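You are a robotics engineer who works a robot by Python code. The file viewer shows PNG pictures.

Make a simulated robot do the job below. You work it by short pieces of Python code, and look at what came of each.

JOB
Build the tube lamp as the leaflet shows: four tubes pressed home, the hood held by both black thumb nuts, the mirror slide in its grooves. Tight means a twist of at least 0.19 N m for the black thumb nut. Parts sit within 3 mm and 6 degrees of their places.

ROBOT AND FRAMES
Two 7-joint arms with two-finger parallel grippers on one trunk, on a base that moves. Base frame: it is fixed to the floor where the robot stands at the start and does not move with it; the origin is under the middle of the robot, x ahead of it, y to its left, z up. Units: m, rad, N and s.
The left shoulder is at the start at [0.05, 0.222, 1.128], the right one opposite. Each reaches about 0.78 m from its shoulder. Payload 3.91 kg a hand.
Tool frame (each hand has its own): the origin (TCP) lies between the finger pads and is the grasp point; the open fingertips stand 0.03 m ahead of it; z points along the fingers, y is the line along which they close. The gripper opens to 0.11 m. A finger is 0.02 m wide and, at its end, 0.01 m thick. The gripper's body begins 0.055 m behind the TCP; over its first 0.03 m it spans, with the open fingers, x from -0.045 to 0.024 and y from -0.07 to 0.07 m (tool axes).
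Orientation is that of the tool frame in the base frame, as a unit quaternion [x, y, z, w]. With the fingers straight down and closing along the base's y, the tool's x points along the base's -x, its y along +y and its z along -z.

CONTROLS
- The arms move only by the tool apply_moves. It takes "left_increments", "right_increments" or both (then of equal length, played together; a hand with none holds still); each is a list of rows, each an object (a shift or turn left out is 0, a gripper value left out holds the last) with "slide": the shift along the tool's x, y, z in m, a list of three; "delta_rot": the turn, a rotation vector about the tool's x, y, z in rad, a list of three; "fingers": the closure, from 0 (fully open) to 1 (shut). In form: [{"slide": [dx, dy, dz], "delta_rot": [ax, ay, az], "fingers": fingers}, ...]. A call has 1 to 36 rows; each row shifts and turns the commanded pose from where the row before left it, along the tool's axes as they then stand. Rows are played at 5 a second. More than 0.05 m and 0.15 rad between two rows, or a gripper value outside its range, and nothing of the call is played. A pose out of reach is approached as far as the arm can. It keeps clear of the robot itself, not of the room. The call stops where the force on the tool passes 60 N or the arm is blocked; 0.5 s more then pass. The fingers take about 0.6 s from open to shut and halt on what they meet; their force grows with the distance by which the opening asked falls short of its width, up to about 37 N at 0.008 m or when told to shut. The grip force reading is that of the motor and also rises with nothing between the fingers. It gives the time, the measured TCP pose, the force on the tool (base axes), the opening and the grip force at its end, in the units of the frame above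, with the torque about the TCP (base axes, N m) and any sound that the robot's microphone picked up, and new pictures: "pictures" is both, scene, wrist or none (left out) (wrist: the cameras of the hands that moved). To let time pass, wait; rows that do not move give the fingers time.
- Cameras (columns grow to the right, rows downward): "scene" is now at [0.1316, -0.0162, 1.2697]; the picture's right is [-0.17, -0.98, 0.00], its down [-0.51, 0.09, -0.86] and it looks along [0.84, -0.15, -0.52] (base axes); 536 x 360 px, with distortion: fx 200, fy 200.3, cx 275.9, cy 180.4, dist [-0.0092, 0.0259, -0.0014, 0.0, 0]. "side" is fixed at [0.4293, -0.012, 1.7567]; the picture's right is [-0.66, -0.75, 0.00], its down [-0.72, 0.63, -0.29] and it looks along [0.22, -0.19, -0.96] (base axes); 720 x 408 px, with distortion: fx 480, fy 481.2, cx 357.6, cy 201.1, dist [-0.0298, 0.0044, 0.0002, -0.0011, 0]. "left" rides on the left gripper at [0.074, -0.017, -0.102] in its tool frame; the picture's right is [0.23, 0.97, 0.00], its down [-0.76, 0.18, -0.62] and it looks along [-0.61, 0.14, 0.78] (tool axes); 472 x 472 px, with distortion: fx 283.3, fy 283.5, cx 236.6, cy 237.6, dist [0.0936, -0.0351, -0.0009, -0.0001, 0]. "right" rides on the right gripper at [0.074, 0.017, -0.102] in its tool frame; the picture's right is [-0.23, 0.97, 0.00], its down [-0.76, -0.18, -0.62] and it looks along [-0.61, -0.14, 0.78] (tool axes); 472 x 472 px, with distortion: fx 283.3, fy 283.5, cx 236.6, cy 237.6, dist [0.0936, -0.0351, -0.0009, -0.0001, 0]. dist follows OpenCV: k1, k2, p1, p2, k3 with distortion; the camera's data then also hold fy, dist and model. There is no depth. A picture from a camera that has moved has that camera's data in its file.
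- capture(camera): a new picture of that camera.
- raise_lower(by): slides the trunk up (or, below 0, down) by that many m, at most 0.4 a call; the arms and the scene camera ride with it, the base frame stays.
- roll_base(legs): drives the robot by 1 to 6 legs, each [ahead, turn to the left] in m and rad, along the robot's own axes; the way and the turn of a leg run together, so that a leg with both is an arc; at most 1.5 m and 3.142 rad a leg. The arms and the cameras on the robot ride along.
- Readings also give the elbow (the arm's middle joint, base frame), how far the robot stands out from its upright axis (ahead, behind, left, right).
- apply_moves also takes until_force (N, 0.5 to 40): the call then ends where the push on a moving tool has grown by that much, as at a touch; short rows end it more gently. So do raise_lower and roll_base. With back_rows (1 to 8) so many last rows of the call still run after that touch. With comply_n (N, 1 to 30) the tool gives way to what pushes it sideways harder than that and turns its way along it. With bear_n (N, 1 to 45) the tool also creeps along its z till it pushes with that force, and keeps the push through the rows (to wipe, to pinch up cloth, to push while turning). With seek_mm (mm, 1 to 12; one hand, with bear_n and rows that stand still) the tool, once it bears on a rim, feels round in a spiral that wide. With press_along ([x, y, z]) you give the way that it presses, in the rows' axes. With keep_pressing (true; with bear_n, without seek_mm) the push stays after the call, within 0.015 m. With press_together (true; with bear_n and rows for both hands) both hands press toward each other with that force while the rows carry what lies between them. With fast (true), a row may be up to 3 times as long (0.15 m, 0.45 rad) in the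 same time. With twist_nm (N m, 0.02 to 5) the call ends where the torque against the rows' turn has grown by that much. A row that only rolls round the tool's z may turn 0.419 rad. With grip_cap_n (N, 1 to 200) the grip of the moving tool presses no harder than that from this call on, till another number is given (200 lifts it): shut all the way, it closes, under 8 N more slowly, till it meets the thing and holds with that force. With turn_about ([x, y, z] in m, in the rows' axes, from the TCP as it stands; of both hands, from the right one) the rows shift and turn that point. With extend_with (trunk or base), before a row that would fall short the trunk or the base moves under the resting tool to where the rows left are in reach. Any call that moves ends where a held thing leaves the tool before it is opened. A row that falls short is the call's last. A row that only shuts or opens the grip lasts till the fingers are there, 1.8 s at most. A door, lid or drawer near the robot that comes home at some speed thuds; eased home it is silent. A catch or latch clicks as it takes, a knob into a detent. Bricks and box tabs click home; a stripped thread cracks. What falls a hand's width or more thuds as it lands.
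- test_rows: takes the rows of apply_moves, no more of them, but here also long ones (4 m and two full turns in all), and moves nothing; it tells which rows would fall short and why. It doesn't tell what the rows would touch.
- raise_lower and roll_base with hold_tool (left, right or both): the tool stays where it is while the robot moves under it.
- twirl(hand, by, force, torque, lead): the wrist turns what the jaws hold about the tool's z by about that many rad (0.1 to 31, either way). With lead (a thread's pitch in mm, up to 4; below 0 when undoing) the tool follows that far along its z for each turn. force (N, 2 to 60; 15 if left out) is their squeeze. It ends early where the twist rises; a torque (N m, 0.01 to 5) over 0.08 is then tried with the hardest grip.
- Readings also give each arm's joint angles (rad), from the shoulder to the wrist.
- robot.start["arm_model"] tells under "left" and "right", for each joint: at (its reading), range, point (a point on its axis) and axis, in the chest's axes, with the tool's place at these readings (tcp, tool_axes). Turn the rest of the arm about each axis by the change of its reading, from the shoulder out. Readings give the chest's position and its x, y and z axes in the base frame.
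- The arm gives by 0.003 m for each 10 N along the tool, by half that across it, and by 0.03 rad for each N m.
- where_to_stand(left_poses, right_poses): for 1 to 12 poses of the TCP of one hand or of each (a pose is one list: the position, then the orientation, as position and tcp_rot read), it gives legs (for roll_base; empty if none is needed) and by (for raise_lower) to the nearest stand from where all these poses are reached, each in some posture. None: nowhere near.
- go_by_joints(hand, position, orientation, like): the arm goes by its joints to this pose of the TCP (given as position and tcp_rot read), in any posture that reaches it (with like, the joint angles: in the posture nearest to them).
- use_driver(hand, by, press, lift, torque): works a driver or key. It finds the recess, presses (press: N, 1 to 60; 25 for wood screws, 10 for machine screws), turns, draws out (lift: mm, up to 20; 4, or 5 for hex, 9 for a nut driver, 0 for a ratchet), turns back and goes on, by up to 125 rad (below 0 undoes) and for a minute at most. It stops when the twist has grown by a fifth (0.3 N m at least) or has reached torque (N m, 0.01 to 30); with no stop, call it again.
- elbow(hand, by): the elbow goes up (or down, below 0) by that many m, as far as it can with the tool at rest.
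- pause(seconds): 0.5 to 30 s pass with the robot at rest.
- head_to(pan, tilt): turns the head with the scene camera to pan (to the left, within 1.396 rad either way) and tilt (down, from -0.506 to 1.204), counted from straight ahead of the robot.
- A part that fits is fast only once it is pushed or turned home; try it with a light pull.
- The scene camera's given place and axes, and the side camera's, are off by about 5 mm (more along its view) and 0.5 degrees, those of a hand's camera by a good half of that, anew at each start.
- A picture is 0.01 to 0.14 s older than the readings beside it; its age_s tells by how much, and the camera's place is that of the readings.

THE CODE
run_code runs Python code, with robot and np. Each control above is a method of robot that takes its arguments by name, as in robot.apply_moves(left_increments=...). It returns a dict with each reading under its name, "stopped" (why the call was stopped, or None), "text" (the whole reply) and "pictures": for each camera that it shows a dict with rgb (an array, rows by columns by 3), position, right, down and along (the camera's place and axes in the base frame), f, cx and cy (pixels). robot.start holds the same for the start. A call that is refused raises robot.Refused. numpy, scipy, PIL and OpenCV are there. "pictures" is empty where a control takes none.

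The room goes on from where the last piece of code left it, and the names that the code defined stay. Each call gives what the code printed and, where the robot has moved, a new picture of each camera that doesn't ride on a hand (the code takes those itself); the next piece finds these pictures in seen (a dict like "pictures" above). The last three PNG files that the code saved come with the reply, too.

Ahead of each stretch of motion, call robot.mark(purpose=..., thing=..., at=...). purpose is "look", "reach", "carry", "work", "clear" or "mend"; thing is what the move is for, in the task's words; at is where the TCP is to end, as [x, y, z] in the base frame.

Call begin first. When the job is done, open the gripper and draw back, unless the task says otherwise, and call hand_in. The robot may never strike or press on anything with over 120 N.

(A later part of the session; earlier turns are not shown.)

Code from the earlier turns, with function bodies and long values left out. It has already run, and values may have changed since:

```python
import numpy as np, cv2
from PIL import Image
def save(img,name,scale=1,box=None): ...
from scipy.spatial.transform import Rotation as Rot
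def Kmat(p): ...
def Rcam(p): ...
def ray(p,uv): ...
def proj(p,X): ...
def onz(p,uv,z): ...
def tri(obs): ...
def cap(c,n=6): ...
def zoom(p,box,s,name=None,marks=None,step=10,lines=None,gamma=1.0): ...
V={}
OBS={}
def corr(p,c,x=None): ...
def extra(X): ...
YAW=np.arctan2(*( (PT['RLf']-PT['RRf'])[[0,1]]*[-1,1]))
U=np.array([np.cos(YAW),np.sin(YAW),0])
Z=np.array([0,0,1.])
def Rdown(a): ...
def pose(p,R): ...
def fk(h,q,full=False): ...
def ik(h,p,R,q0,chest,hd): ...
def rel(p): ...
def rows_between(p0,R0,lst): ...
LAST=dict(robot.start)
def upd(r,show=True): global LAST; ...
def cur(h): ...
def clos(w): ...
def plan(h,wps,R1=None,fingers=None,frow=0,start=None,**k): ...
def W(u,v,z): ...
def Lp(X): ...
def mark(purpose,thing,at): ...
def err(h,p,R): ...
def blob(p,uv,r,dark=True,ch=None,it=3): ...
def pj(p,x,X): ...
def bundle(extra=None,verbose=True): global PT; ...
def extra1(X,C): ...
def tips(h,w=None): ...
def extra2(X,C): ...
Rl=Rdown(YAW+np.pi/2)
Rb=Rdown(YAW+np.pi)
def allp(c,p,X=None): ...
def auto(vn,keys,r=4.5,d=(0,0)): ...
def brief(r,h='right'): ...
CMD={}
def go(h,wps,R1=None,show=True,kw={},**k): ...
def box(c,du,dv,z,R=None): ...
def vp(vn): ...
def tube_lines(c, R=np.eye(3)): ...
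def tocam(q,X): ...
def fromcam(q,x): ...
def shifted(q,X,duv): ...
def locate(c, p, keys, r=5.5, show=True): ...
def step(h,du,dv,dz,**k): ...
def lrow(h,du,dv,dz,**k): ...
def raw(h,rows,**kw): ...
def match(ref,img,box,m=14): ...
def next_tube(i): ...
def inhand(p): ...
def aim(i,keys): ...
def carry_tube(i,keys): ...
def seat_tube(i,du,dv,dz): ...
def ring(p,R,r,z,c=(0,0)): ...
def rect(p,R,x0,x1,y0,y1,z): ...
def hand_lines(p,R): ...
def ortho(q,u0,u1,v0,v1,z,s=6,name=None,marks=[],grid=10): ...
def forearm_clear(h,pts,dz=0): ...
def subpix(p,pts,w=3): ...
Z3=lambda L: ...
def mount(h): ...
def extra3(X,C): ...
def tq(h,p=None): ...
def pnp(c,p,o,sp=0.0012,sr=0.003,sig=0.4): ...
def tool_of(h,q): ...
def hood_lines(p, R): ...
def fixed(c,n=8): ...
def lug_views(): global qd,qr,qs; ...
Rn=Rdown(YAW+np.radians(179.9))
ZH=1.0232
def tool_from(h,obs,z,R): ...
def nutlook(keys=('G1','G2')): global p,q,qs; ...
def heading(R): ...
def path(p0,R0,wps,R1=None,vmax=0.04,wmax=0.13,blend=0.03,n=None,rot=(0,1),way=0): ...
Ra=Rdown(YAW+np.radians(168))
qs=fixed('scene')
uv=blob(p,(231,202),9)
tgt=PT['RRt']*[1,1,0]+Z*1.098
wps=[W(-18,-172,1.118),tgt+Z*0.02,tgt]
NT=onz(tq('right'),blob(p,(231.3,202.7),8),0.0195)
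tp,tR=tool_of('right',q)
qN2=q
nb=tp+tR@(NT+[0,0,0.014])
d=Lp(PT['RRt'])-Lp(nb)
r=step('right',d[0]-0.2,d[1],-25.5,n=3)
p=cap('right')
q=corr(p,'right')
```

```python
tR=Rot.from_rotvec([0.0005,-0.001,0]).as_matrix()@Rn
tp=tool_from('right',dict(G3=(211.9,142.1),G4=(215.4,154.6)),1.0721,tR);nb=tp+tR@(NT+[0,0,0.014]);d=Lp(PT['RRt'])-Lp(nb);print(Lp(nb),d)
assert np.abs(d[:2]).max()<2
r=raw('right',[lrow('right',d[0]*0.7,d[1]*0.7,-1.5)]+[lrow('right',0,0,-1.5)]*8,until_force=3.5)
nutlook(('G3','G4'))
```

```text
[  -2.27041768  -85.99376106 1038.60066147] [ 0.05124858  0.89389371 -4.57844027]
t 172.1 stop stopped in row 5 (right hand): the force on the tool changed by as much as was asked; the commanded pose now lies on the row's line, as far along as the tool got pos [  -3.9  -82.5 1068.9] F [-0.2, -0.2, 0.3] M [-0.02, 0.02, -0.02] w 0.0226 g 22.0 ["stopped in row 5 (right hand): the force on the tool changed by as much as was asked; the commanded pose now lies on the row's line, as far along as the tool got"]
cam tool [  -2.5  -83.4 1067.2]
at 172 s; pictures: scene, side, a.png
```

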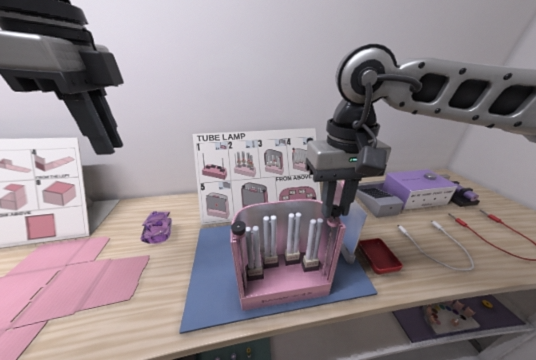

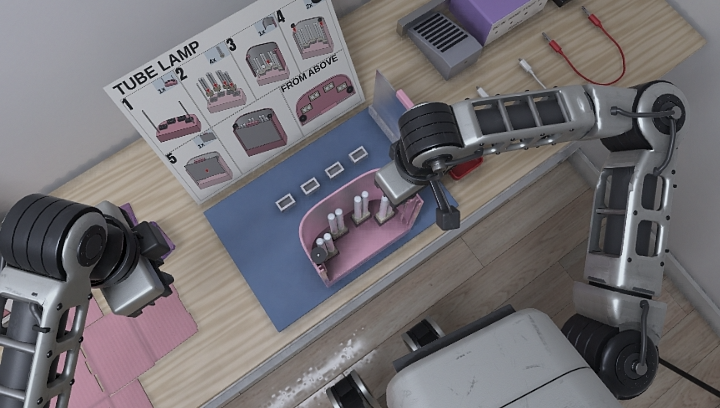

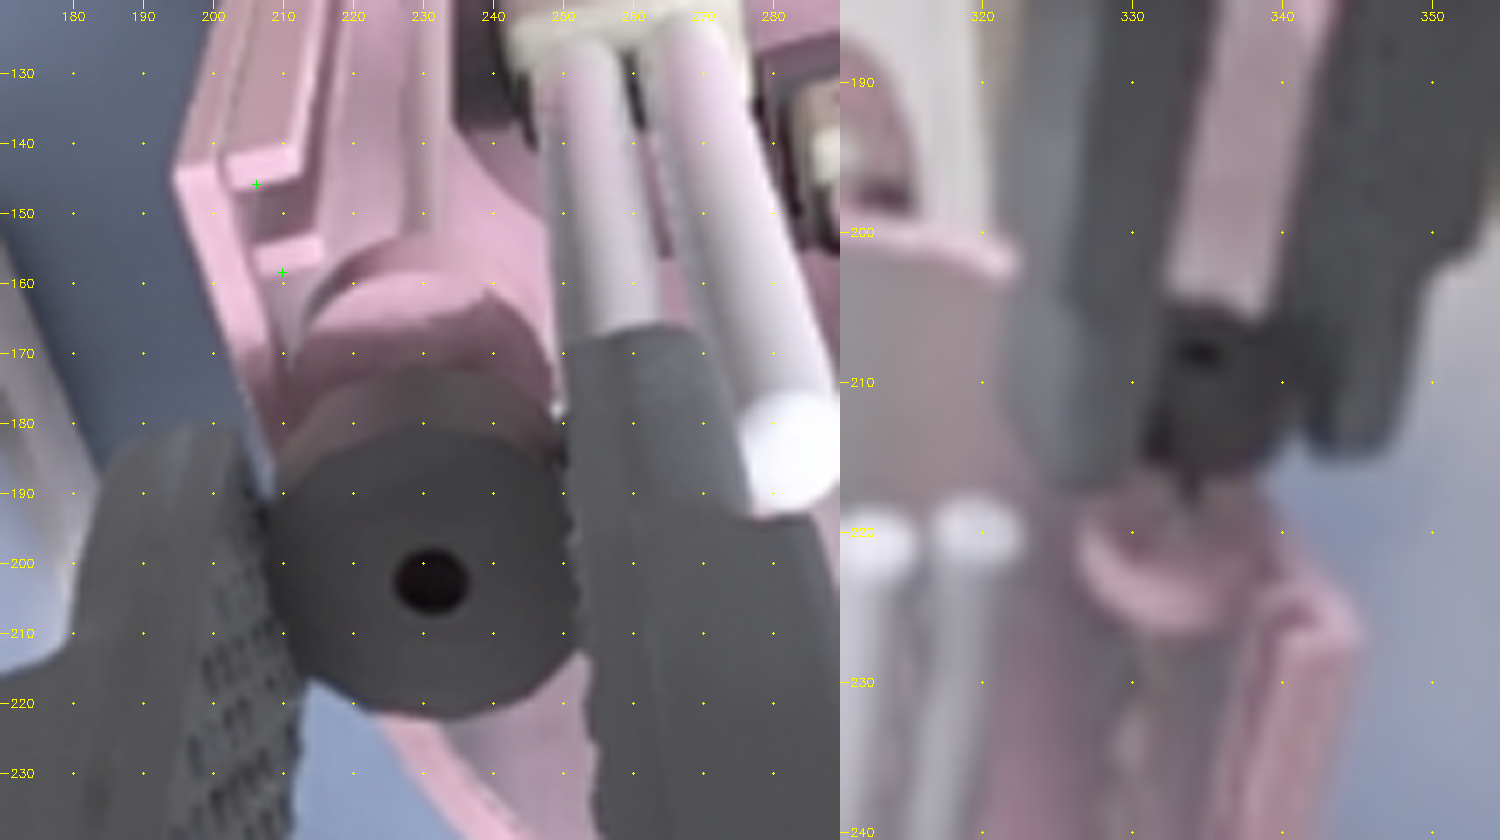

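```python
err('right',*CMD['right'])
for z in (1.068,1.069,1.070):
    tp=tool_from('right',dict(G3=(207.4,143.1),G4=(211,155.8)),z,tR);nb=tp+tR@(NT+[0,0,0.014]);d=Lp(PT['RRt'])-Lp(nb);print(Lp(nb),d,proj(qs,tp+tR@NT))
print(blob(qs,(334.6,208),2.5),proj(qs,PT['RRt']))
```

```text
right lamp [  -3.9  -82.5 1068.9] err mm [0. 0. 0.] mrad [-0.2 -4.   3. ]
[  -0.79745458  -84.23475375 1034.50066147] [-1.42171451 -0.8651136  -0.47844027] [[334.49994592 207.83619863]]
[  -1.16404836  -84.05195801 1035.50066147] [-1.05512074 -1.04790934 -1.47844027] [[334.57863304 207.53670273]]
[  -1.53064214  -83.86916227 1036.50066147] [-0.68852696 -1.23070507 -2.47844027] [[334.6577003 207.2357544]]
(334.59, 208.14) [[334.02459794 214.51762642]]
at 172 s; pictures: none, as the robot has not moved
```

```python
r=raw('right',[lrow('right',-1.0,-0.9,0)]+[lrow('right',0,0,-1.2)]*7,until_force=3.5)
nutlook(('G3','G4'))
```

```text
t 174.5 stop stopped in row 8 (right hand): the force on the tool changed by as much as was asked; the commanded pose now lies on the row's line, as far along as the tool got pos [  -6.4  -84.  1057.3] F [-1.3, 0.4, -1.9] M [-0.06, -0.02, 0.01] w 0.0226 g 22.5 ["stopped in row 8 (right hand): the force on the tool changed by as much as was asked; the commanded pose now lies on the row's line, as far along as the tool got"]
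cam tool [  -4.7  -84.2 1059.7]
at 175 s; pictures: scene, side, a.png
```

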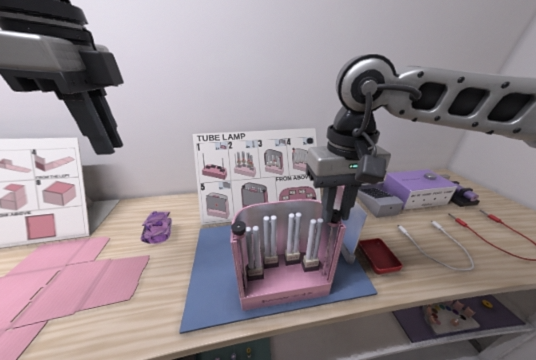

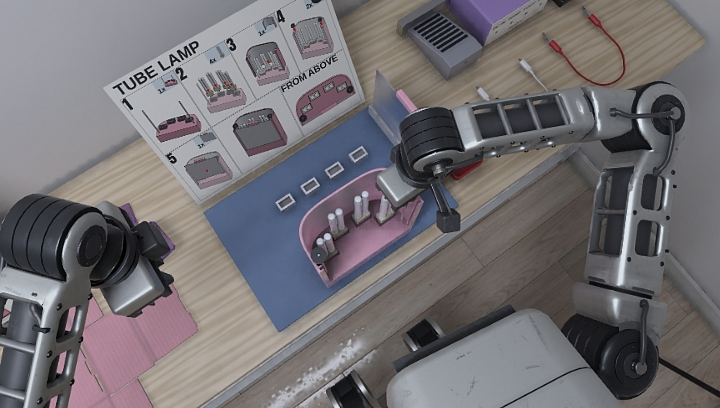

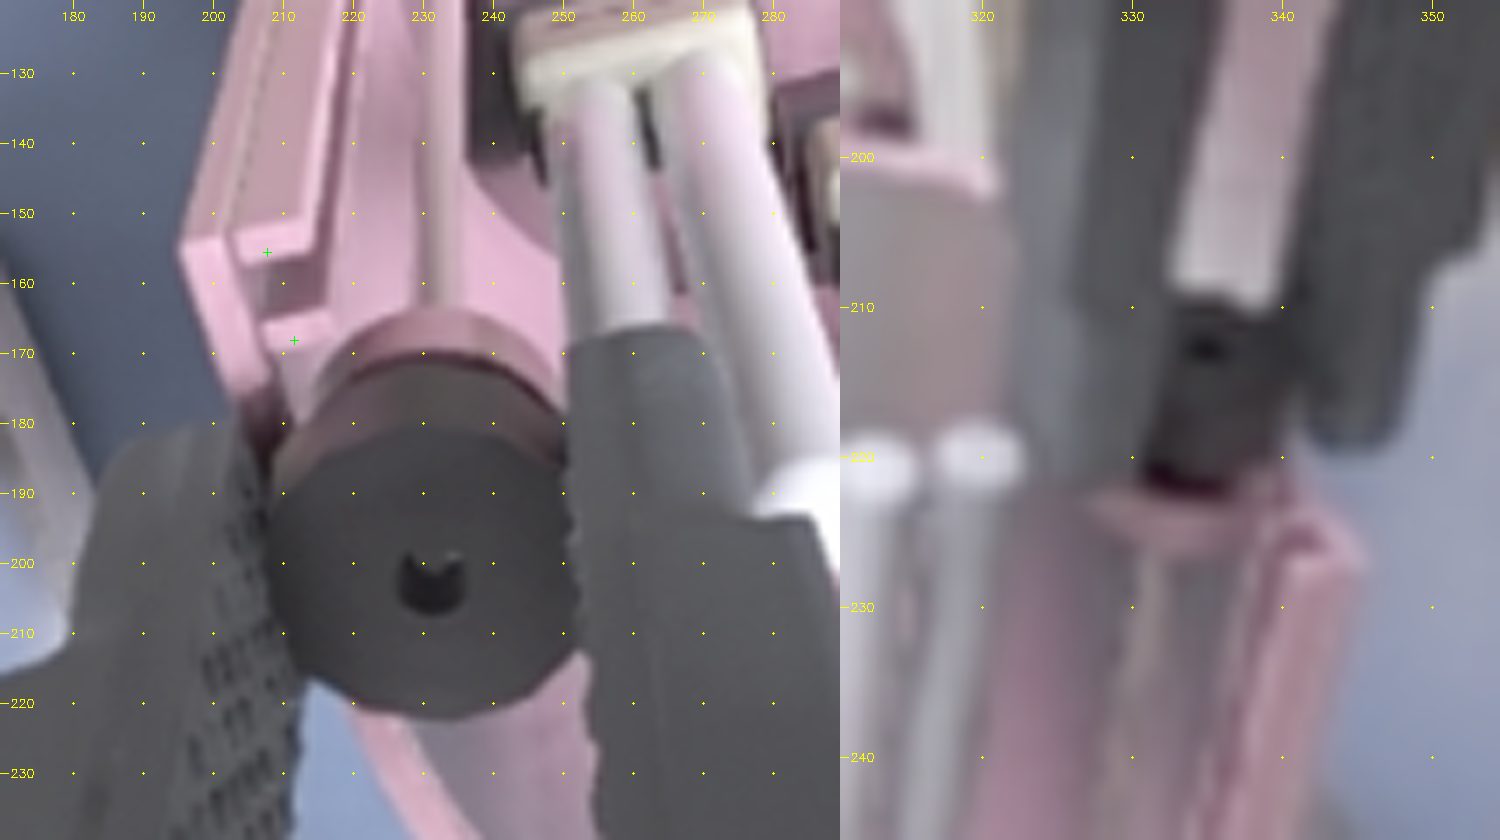

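```python
mark('work','black thumb nut',PT['RRt']*[1,1,0]+Z*1.056)
print(LAST['right_joint angles'])
r=raw('right',[dict(delta_rot=[0,0,0.2])]+[dict(delta_rot=[0,0,0.41])]*10,bear_n=4,twist_nm=0.15)
nutlook(('G3','G4'));Image.open('a.png').save('b.png')
if r['stopped'] is None:
    r=upd(robot.twirl(hand='right',by=31,force=15,torque=0.27,lead=0.8),False);brief(r);print(r['right_joint angles'])
    nutlook(('G3','G4'))
```

```text
[1.909, 0.82, -1.553, 1.995, -1.251, 1.714, -1.944]
t 177.5 stop None pos [  -4.   -85.1 1057.8] F [0.8, -1.2, 4.2] M [-0.1, -0.07, 0.04] w 0.0226 g 22.5 []
cam tool [  -2.8  -84.7 1058.7]
t 235.3 stop the twist at the wrist rose to the torque asked for pos [  -3.6  -84.9 1056.4] F [0.0, 0.6, -0.3] M [0.0, 0.01, 0.02] w 0.0357 g 0.1 ['fingers rolled: 21.049', 'strokes: 10', 'stopped: the twist at the wrist rose to the torque asked for']
[1.494, 0.74, -1.063, 1.983, -1.417, 2.014, 0.534]
cam tool [  -3.2  -84.5 1056.6]
at 235 s; pictures: scene, side, b.png, a.png
```

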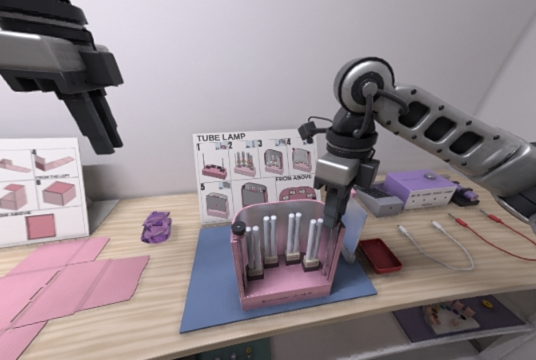

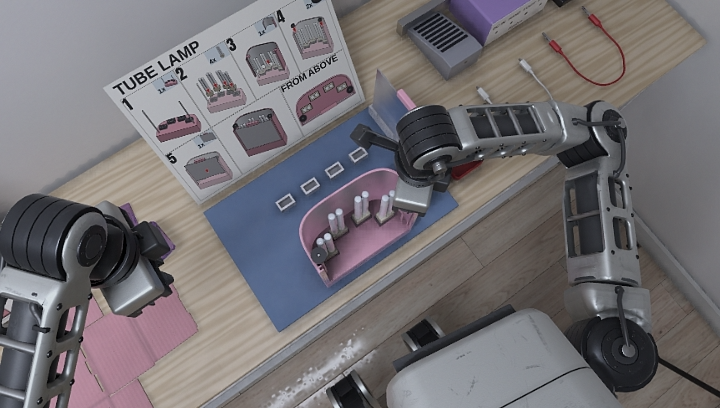

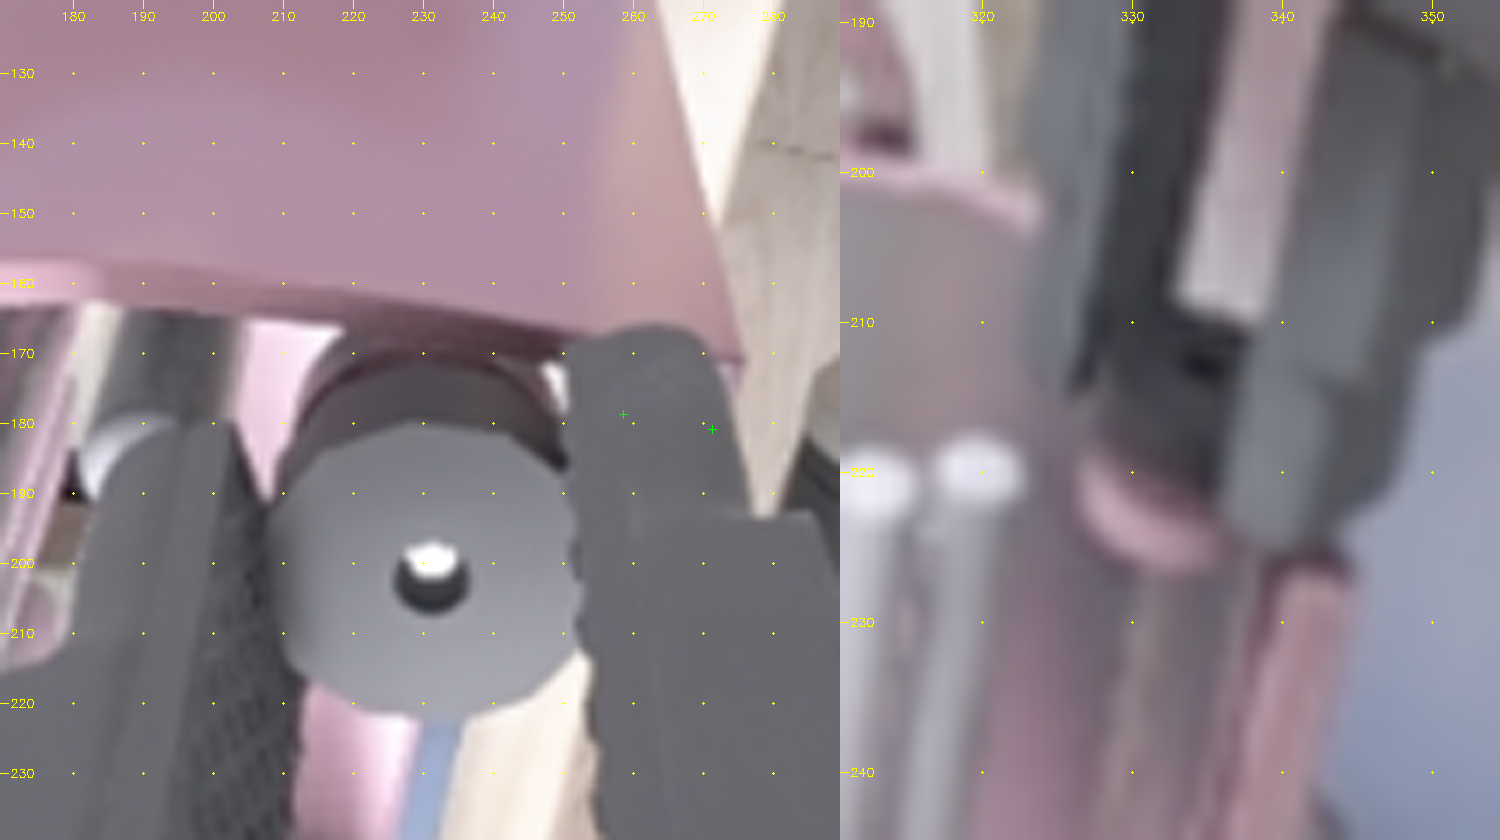

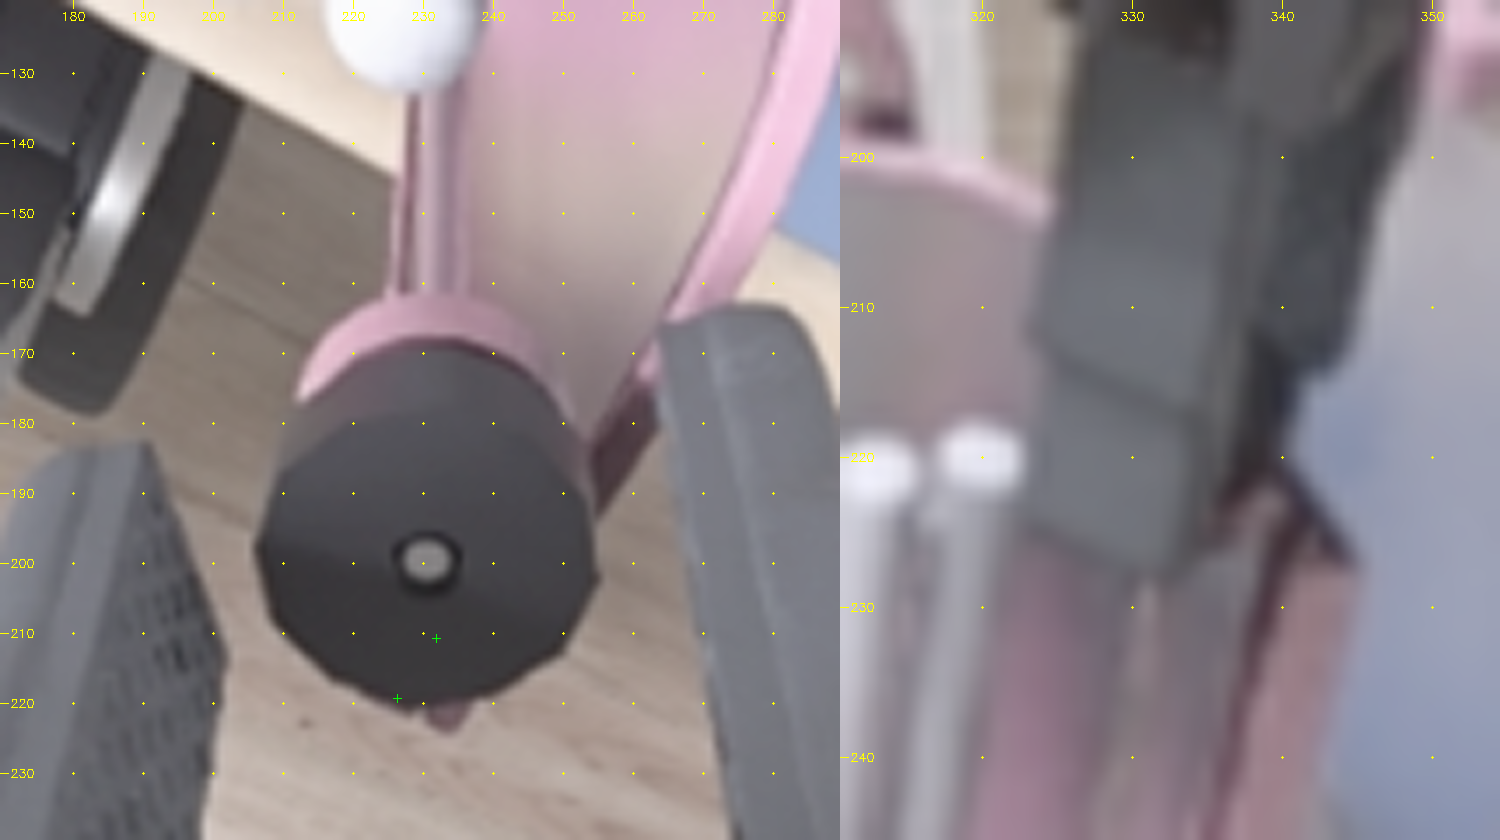

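```python
qd0=vp('side0');qs1=vp('scene1');qr1=vp('right1')
X,e=tri([(qd0,(417,114.5)),(qr1,(309.5,189.5))]);print(Lp(X),e)
print(Lp(onz(qd0,(398,90.5),X[2])))
pc,Rc_=cur('right');tilt=Rot.from_matrix(Rc_@Rdown(YAW+heading(Rc_)).T).as_rotvec();print(np.degrees(heading(Rc_)),tilt)
CMD['right']=(W(-3.0,-84.8,1.0565),Rot.from_rotvec(tilt*0.8).as_matrix()@Rdown(YAW+heading(Rc_)))
SL=(PT['SLn']+PT['SLf'])/2;p0=CMD['right'][0]
wps=[p0*[1,1,0]+Z*1.10,SL*[1,1,0]+Z*1.09,SL*[1,1,0]+Z*1.045];k=dict(vmax=0.036,wmax=0.33,blend=[0.028,0.04],rot=(0.1,0.95),way=1)
t=robot.test_rows(right_increments=plan('right',wps,Rn,start=CMD['right'],**k))['text'];print(t)
assert 'every row' in t
mark('reach','mirror slide',wps[-1])
r=go('right',wps,Rn,fingers=clos(0.032),frow=4,kw=dict(fast=True),**k);print(r['right_joint angles'])
p=cap('right');V['rightSL']=('right',p)
zoom(p,(0,0,472,330),3,'a.png',allp('right',p,[PT[k] for k in ['SLn','SLf']+['H%d'%i for i in range(16)]]),step=20);
qd=fixed('side');ortho(qd,-40,90,-115,115,1.0228,6,'b.png',marks=[Lp(PT[k]) for k in ['G1','G2','G3','G4']]);
```

```text
[ 110.7628934  -191.79362023  993.08948208] [array([-0. ,  0.3]), array([0.5, 0.3])]
[ 167.84294049 -192.78002637  993.08948208]
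41.78210146533019 [ 0.00202655  0.01325851 -0.00004497]
every row is in reach
t 238.0 stop None pos [ 137.3 -191.8 1044.8] F [-0.2, 0.4, -0.4] M [0.03, 0.02, -0.01] w 0.0321 g 0.0 []
right lamp [ 137.3 -191.8 1044.8] err mm [-3.13  0.83 -0.2 ] mrad [ 4.  -0.2 -1. ]
[1.768, 0.768, -1.532, 1.335, -1.468, 1.773, -2.562]
at 238 s; pictures: scene, side, a.png, b.png
```

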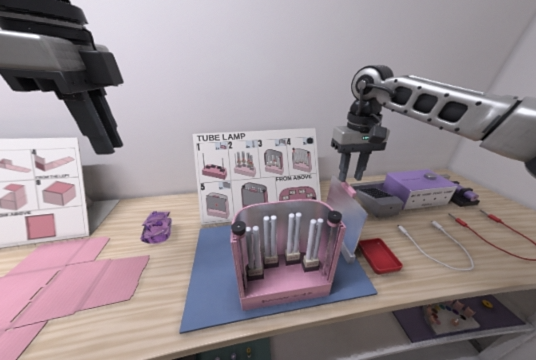

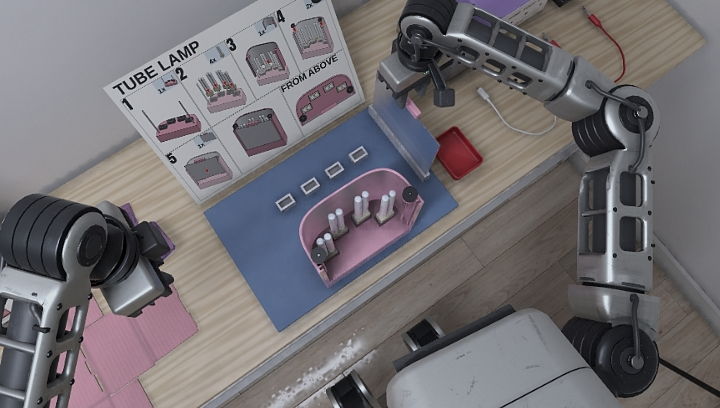

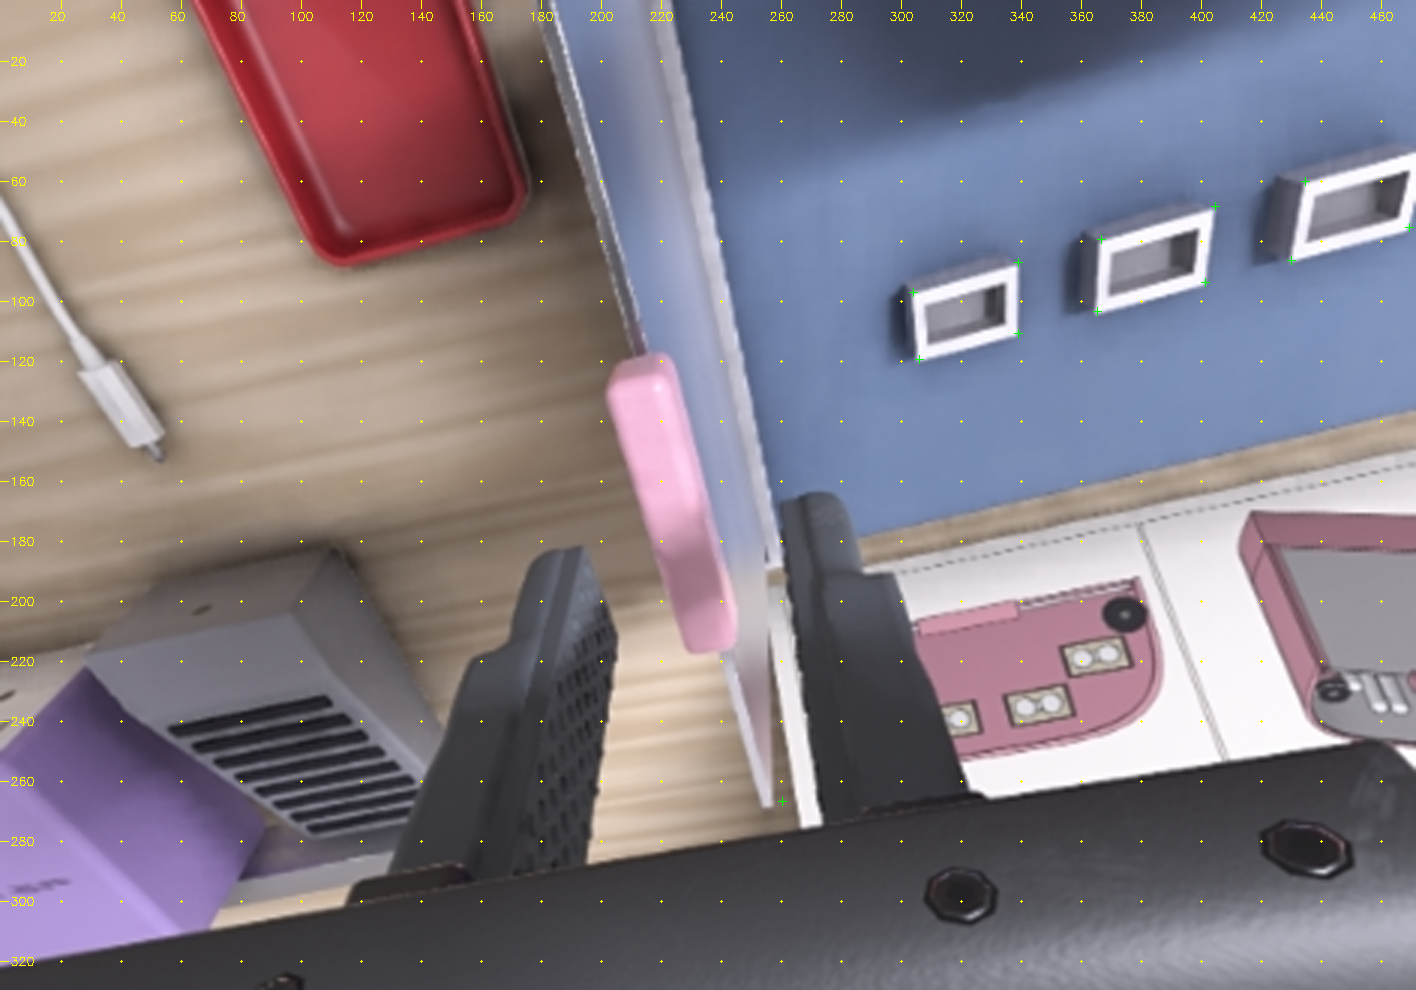

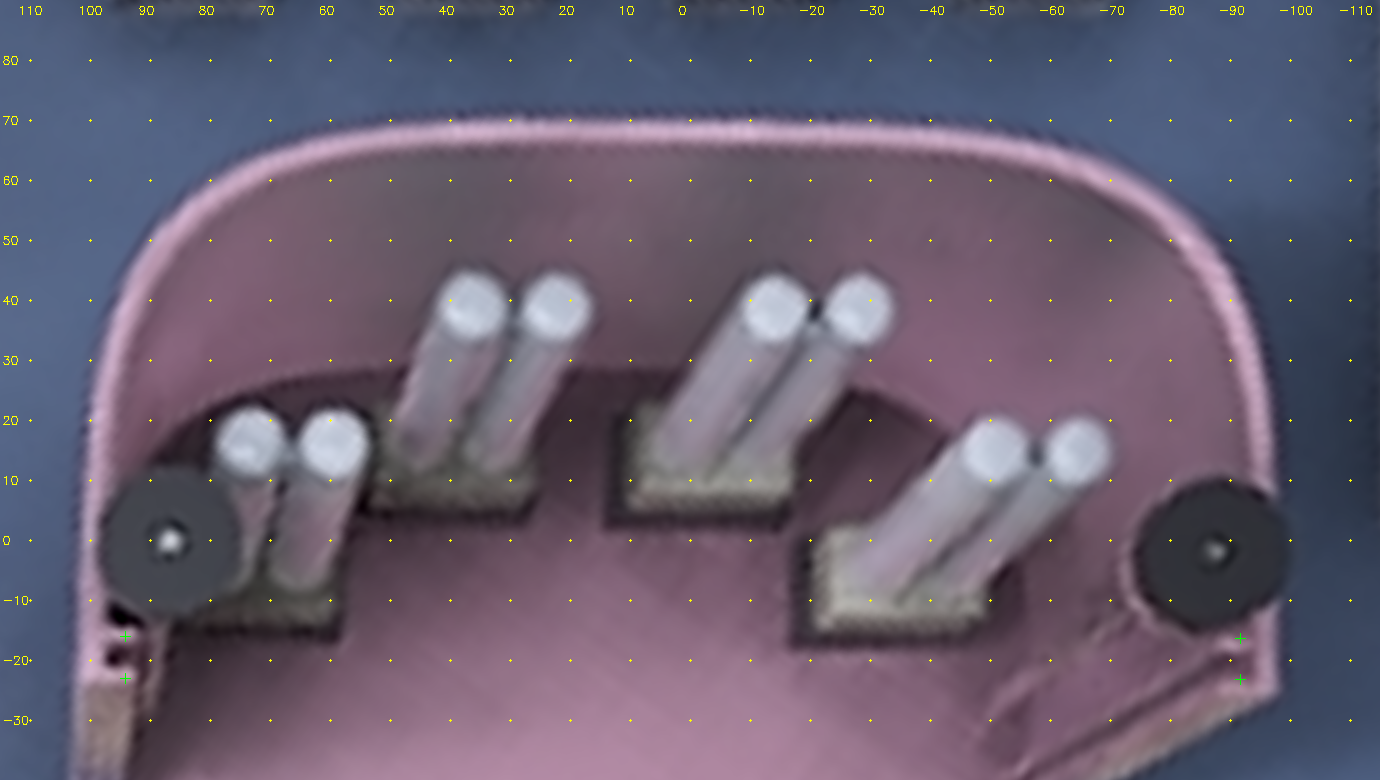

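```python
o=dict(zip(['H15','H12','H13','H14','H11','H8','H9','H10','H7','H6'],Z3([(910,295),(1018,264),(1018,335),(918,360),(1097,239),(1215,207),(1205,283),(1097,312),(1305,181),(1289,260)])))
q=pnp('right',p,o);tp,tR=tool_of('right',q);qSL=q
print(Lp(tp),Rot.from_matrix(tR@Rn.T).as_rotvec()*1000)
X,e=tri([(q,(255.3,268.3)),(qr1,(469,144.3)),(qd0,(376,69))]);print('far top',Lp(X),e)
X,e=tri([(qN2,(131.3,212.7)),(qr1,(235,197.3)),(qd0,(438.7,145.3)),(vp('rightH'),(225.5,112.5))]);print('near top',Lp(X),e)
Image.fromarray(np.hstack([ortho(q,35,245,-215,-170,z,6) for z in (0.9775,0.992)]+[ortho(vp('rightH'),35,245,-215,-170,0.9775,6),ortho(qr1,35,245,-215,-170,0.9775,6),ortho(qr1,35,245,-215,-170,0.838,6)])).save('a.png')
```

```text
view corr [ 0.4 -0.7  0.4  0.9 -1.3  2.8] rms 0.34
[ 138.42151787 -192.07222041 1044.06022116] [ 5.44353234  2.43764253 -3.94920729]
far top [ 236.79588692 -194.82679757  972.39729242] [array([ 1.2, -1.5]), array([-1. ,  1.2]), array([-0.2, -0.8])]
near top [  47.10038186 -193.56477425  977.47171481] [array([ 0.3, -0.1]), array([0.6, 0.5]), array([-0. ,  0.2]), array([0.1, 0.4])]
at 238 s; pictures: a.png
```

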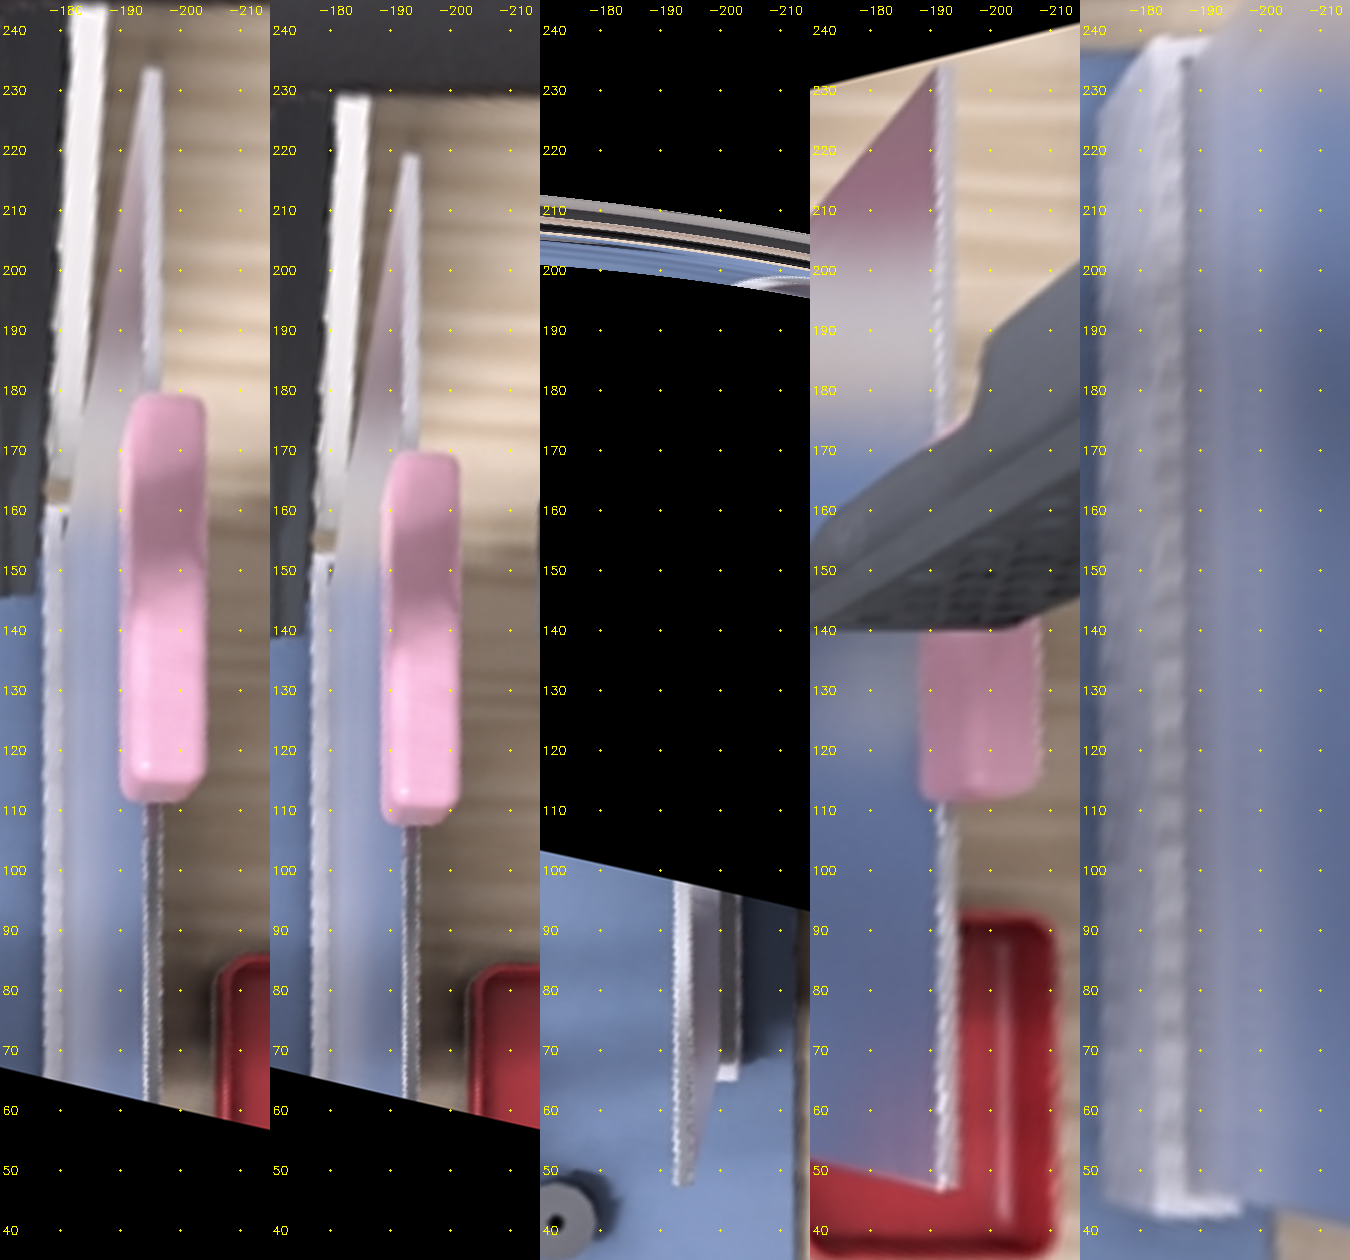

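```python
pa=V['rightNA'][1];qa=pnp('right',pa,dict(NA=blob(pa,(296.3,142.3),7),MR=(167.5,134.7)),sp=0.0008,sr=0.002)
Image.fromarray(np.hstack([ortho(qa,30,80,-210,-170,z,12,grid=5) for z in (0.8075,0.838)]+[ortho(vp('rightH'),30,80,-210,-170,0.838,12,grid=5)])).save('a.png')
pl=[pose(W(140.5,-190,1.03),Rn),pose(W(100,-170,1.15),Rn),pose(W(-19.5,1,1.225),Rl)]
p0=W(140.5,-190,0.985)
wps=[p0+Z*0.235+U*-0.0,W(-19.7,1.2,1.23),W(-19.7,1.2,1.208)];k=dict(vmax=0.032,wmax=0.14,blend=[0.07,0.02],rot=(0.35,0.95))
for a,b in path(p0,Rn,wps,Rl,**k):
    cs=[Lp(a+b@np.array(c)) for c in [(0.094,0,0.175),(-0.094,0,0.175)]]
    print(np.round(Lp(a)),round(np.degrees(heading(b))),np.round(cs[0]),np.round(cs[1]))
rows=plan('right',[p0],Rn)+plan('right',wps,Rl,start=(p0,Rn),**k)
print(robot.test_rows(right_increments=rows)['text'])
```

```text
view corr [ 0.9 -0.1 -0.2  0.2  0.9  0.2] rms 0.06
[ 140. -190.  993.] 180 [  47. -190.  818.] [ 234. -190.  818.]
[ 140. -190. 1016.] 180 [  47. -190.  841.] [ 234. -190.  841.]
[ 140. -190. 1041.] 180 [  47. -190.  866.] [ 234. -190.  866.]
[ 140. -190. 1065.] 180 [  47. -190.  890.] [ 234. -190.  890.]
[ 140. -190. 1090.] 180 [  47. -190.  915.] [ 234. -190.  915.]
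[ 140. -190. 1115.] 180 [  47. -190.  940.] [ 234. -190.  940.]
[ 140. -190. 1139.] 180 [  47. -190.  964.] [ 234. -190.  964.]
[ 140. -189. 1164.] 176 [  46. -182.  989.] [ 234. -196.  989.]
[ 136. -184. 1188.] 168 [  44. -165. 1013.] [ 228. -204. 1013.]
[ 126. -173. 1207.] 160 [  38. -141. 1032.] [ 215. -205. 1032.]
[ 112. -156. 1219.] 152 [  29. -112. 1044.] [ 195. -200. 1044.]
[  97. -138. 1223.] 144 [  20.  -83. 1048.] [ 173. -192. 1048.]
[  81. -119. 1224.] 137 [  13.  -54. 1049.] [ 149. -183. 1049.]
[  65. -100. 1225.] 129 [   6.  -27. 1050.] [ 124. -173. 1050.]
[  49.  -81. 1226.] 121 [   1.   -0. 1051.] [  97. -162. 1051.]
[  33.  -62. 1227.] 113 [  -4.   24. 1052.] [  70. -148. 1052.]
[  17.  -43. 1228.] 105 [  -7.   48. 1053.] [  42. -134. 1053.]
[   2.  -24. 1229.] 97 [ -11.   69. 1054.] [  14. -117. 1054.]
[ -14.   -5. 1227.] 90 [ -14.   89. 1052.] [ -14.  -99. 1052.]
[ -20.    1. 1214.] 90 [ -20.   95. 1039.] [ -20.  -93. 1039.]
[ -20.    1. 1208.] 90 [ -20.   95. 1033.] [ -20.  -93. 1033.]
every row is in reach
at 238 s; pictures: scene, side, a.png
```

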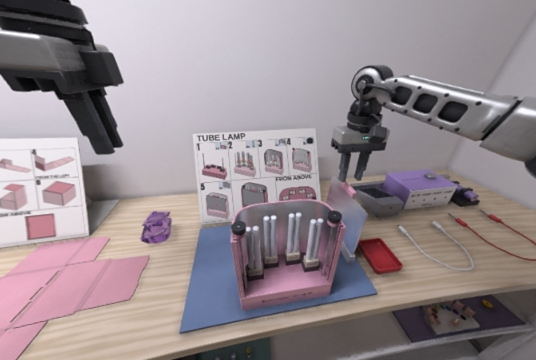

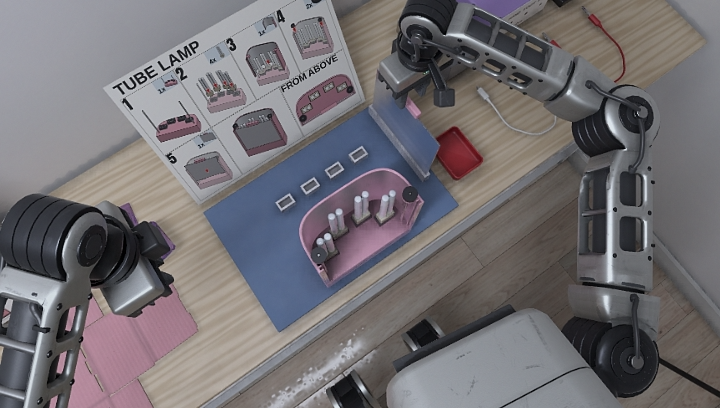

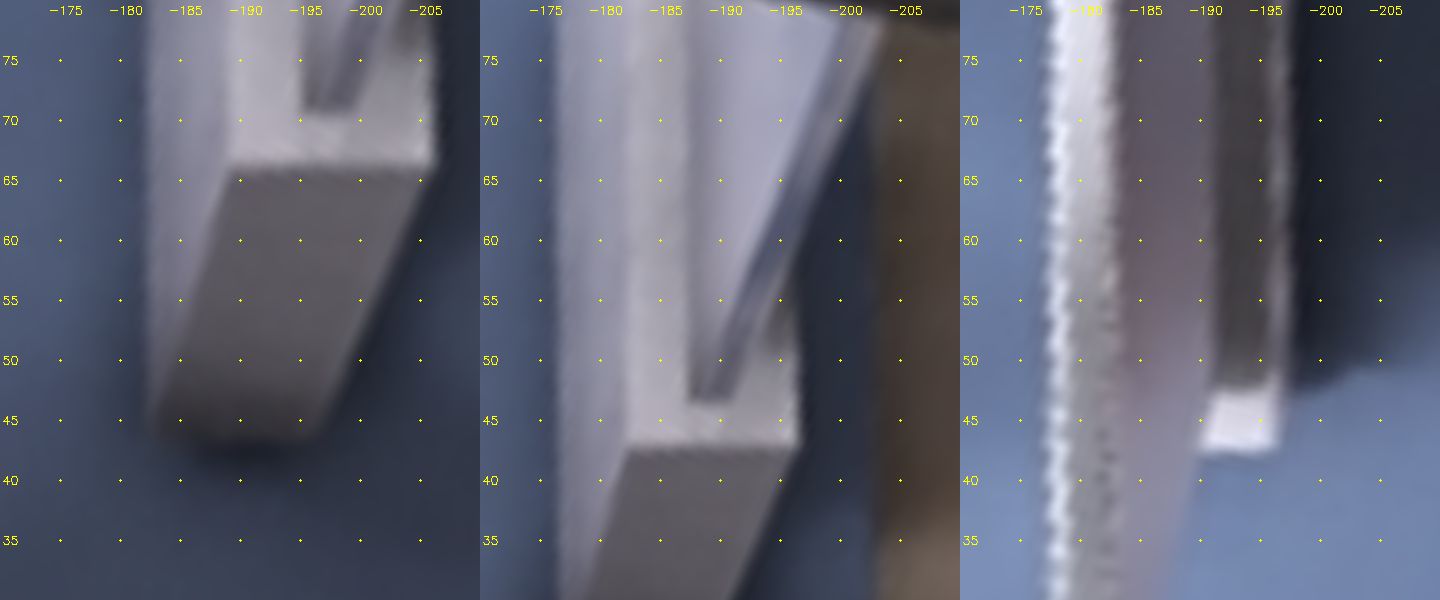

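```python
CMD['right']=(W(138.1,-192,1.0443),Rot.from_rotvec([0.003,0.0005,-0.001]).as_matrix()@Rn)
tgt=W(140.5,-190,0.984)
mark('reach','mirror slide',tgt)
r=go('right',[tgt],Rb,vmax=0.02)
pa=cap('right')
r=raw('right',[dict(fingers=1)],grip_cap_n=35)
p=cap('right');V['rightSG']=('right',p)
zoom(p,(0,0,472,330),3,'a.png',allp('right',p,[PT[k] for k in ['SLn','SLf']+['H%d'%i for i in range(16)]]),step=20);
qd=fixed('side');zoom(qd,(350,60,490,225),6,'b.png');
```

```text
t 239.4 stop None pos [ 142.3 -189.2  983.9] F [-0.6, -0.8, -0.1] M [-0.03, 0.0, 0.04] w 0.0321 g 0.1 []
right lamp [ 142.3 -189.2  983.9] err mm [ 1.85  0.56 -0.1 ] mrad [-5.7  6.3 -2.7]
t 240.0 stop None pos [ 142.8 -189.3  985.3] F [0.6, -0.1, 0.3] M [0.03, 0.0, 0.0] w 0.0116 g 37.4 []
at 240 s; pictures: scene, side, a.png, b.png
```

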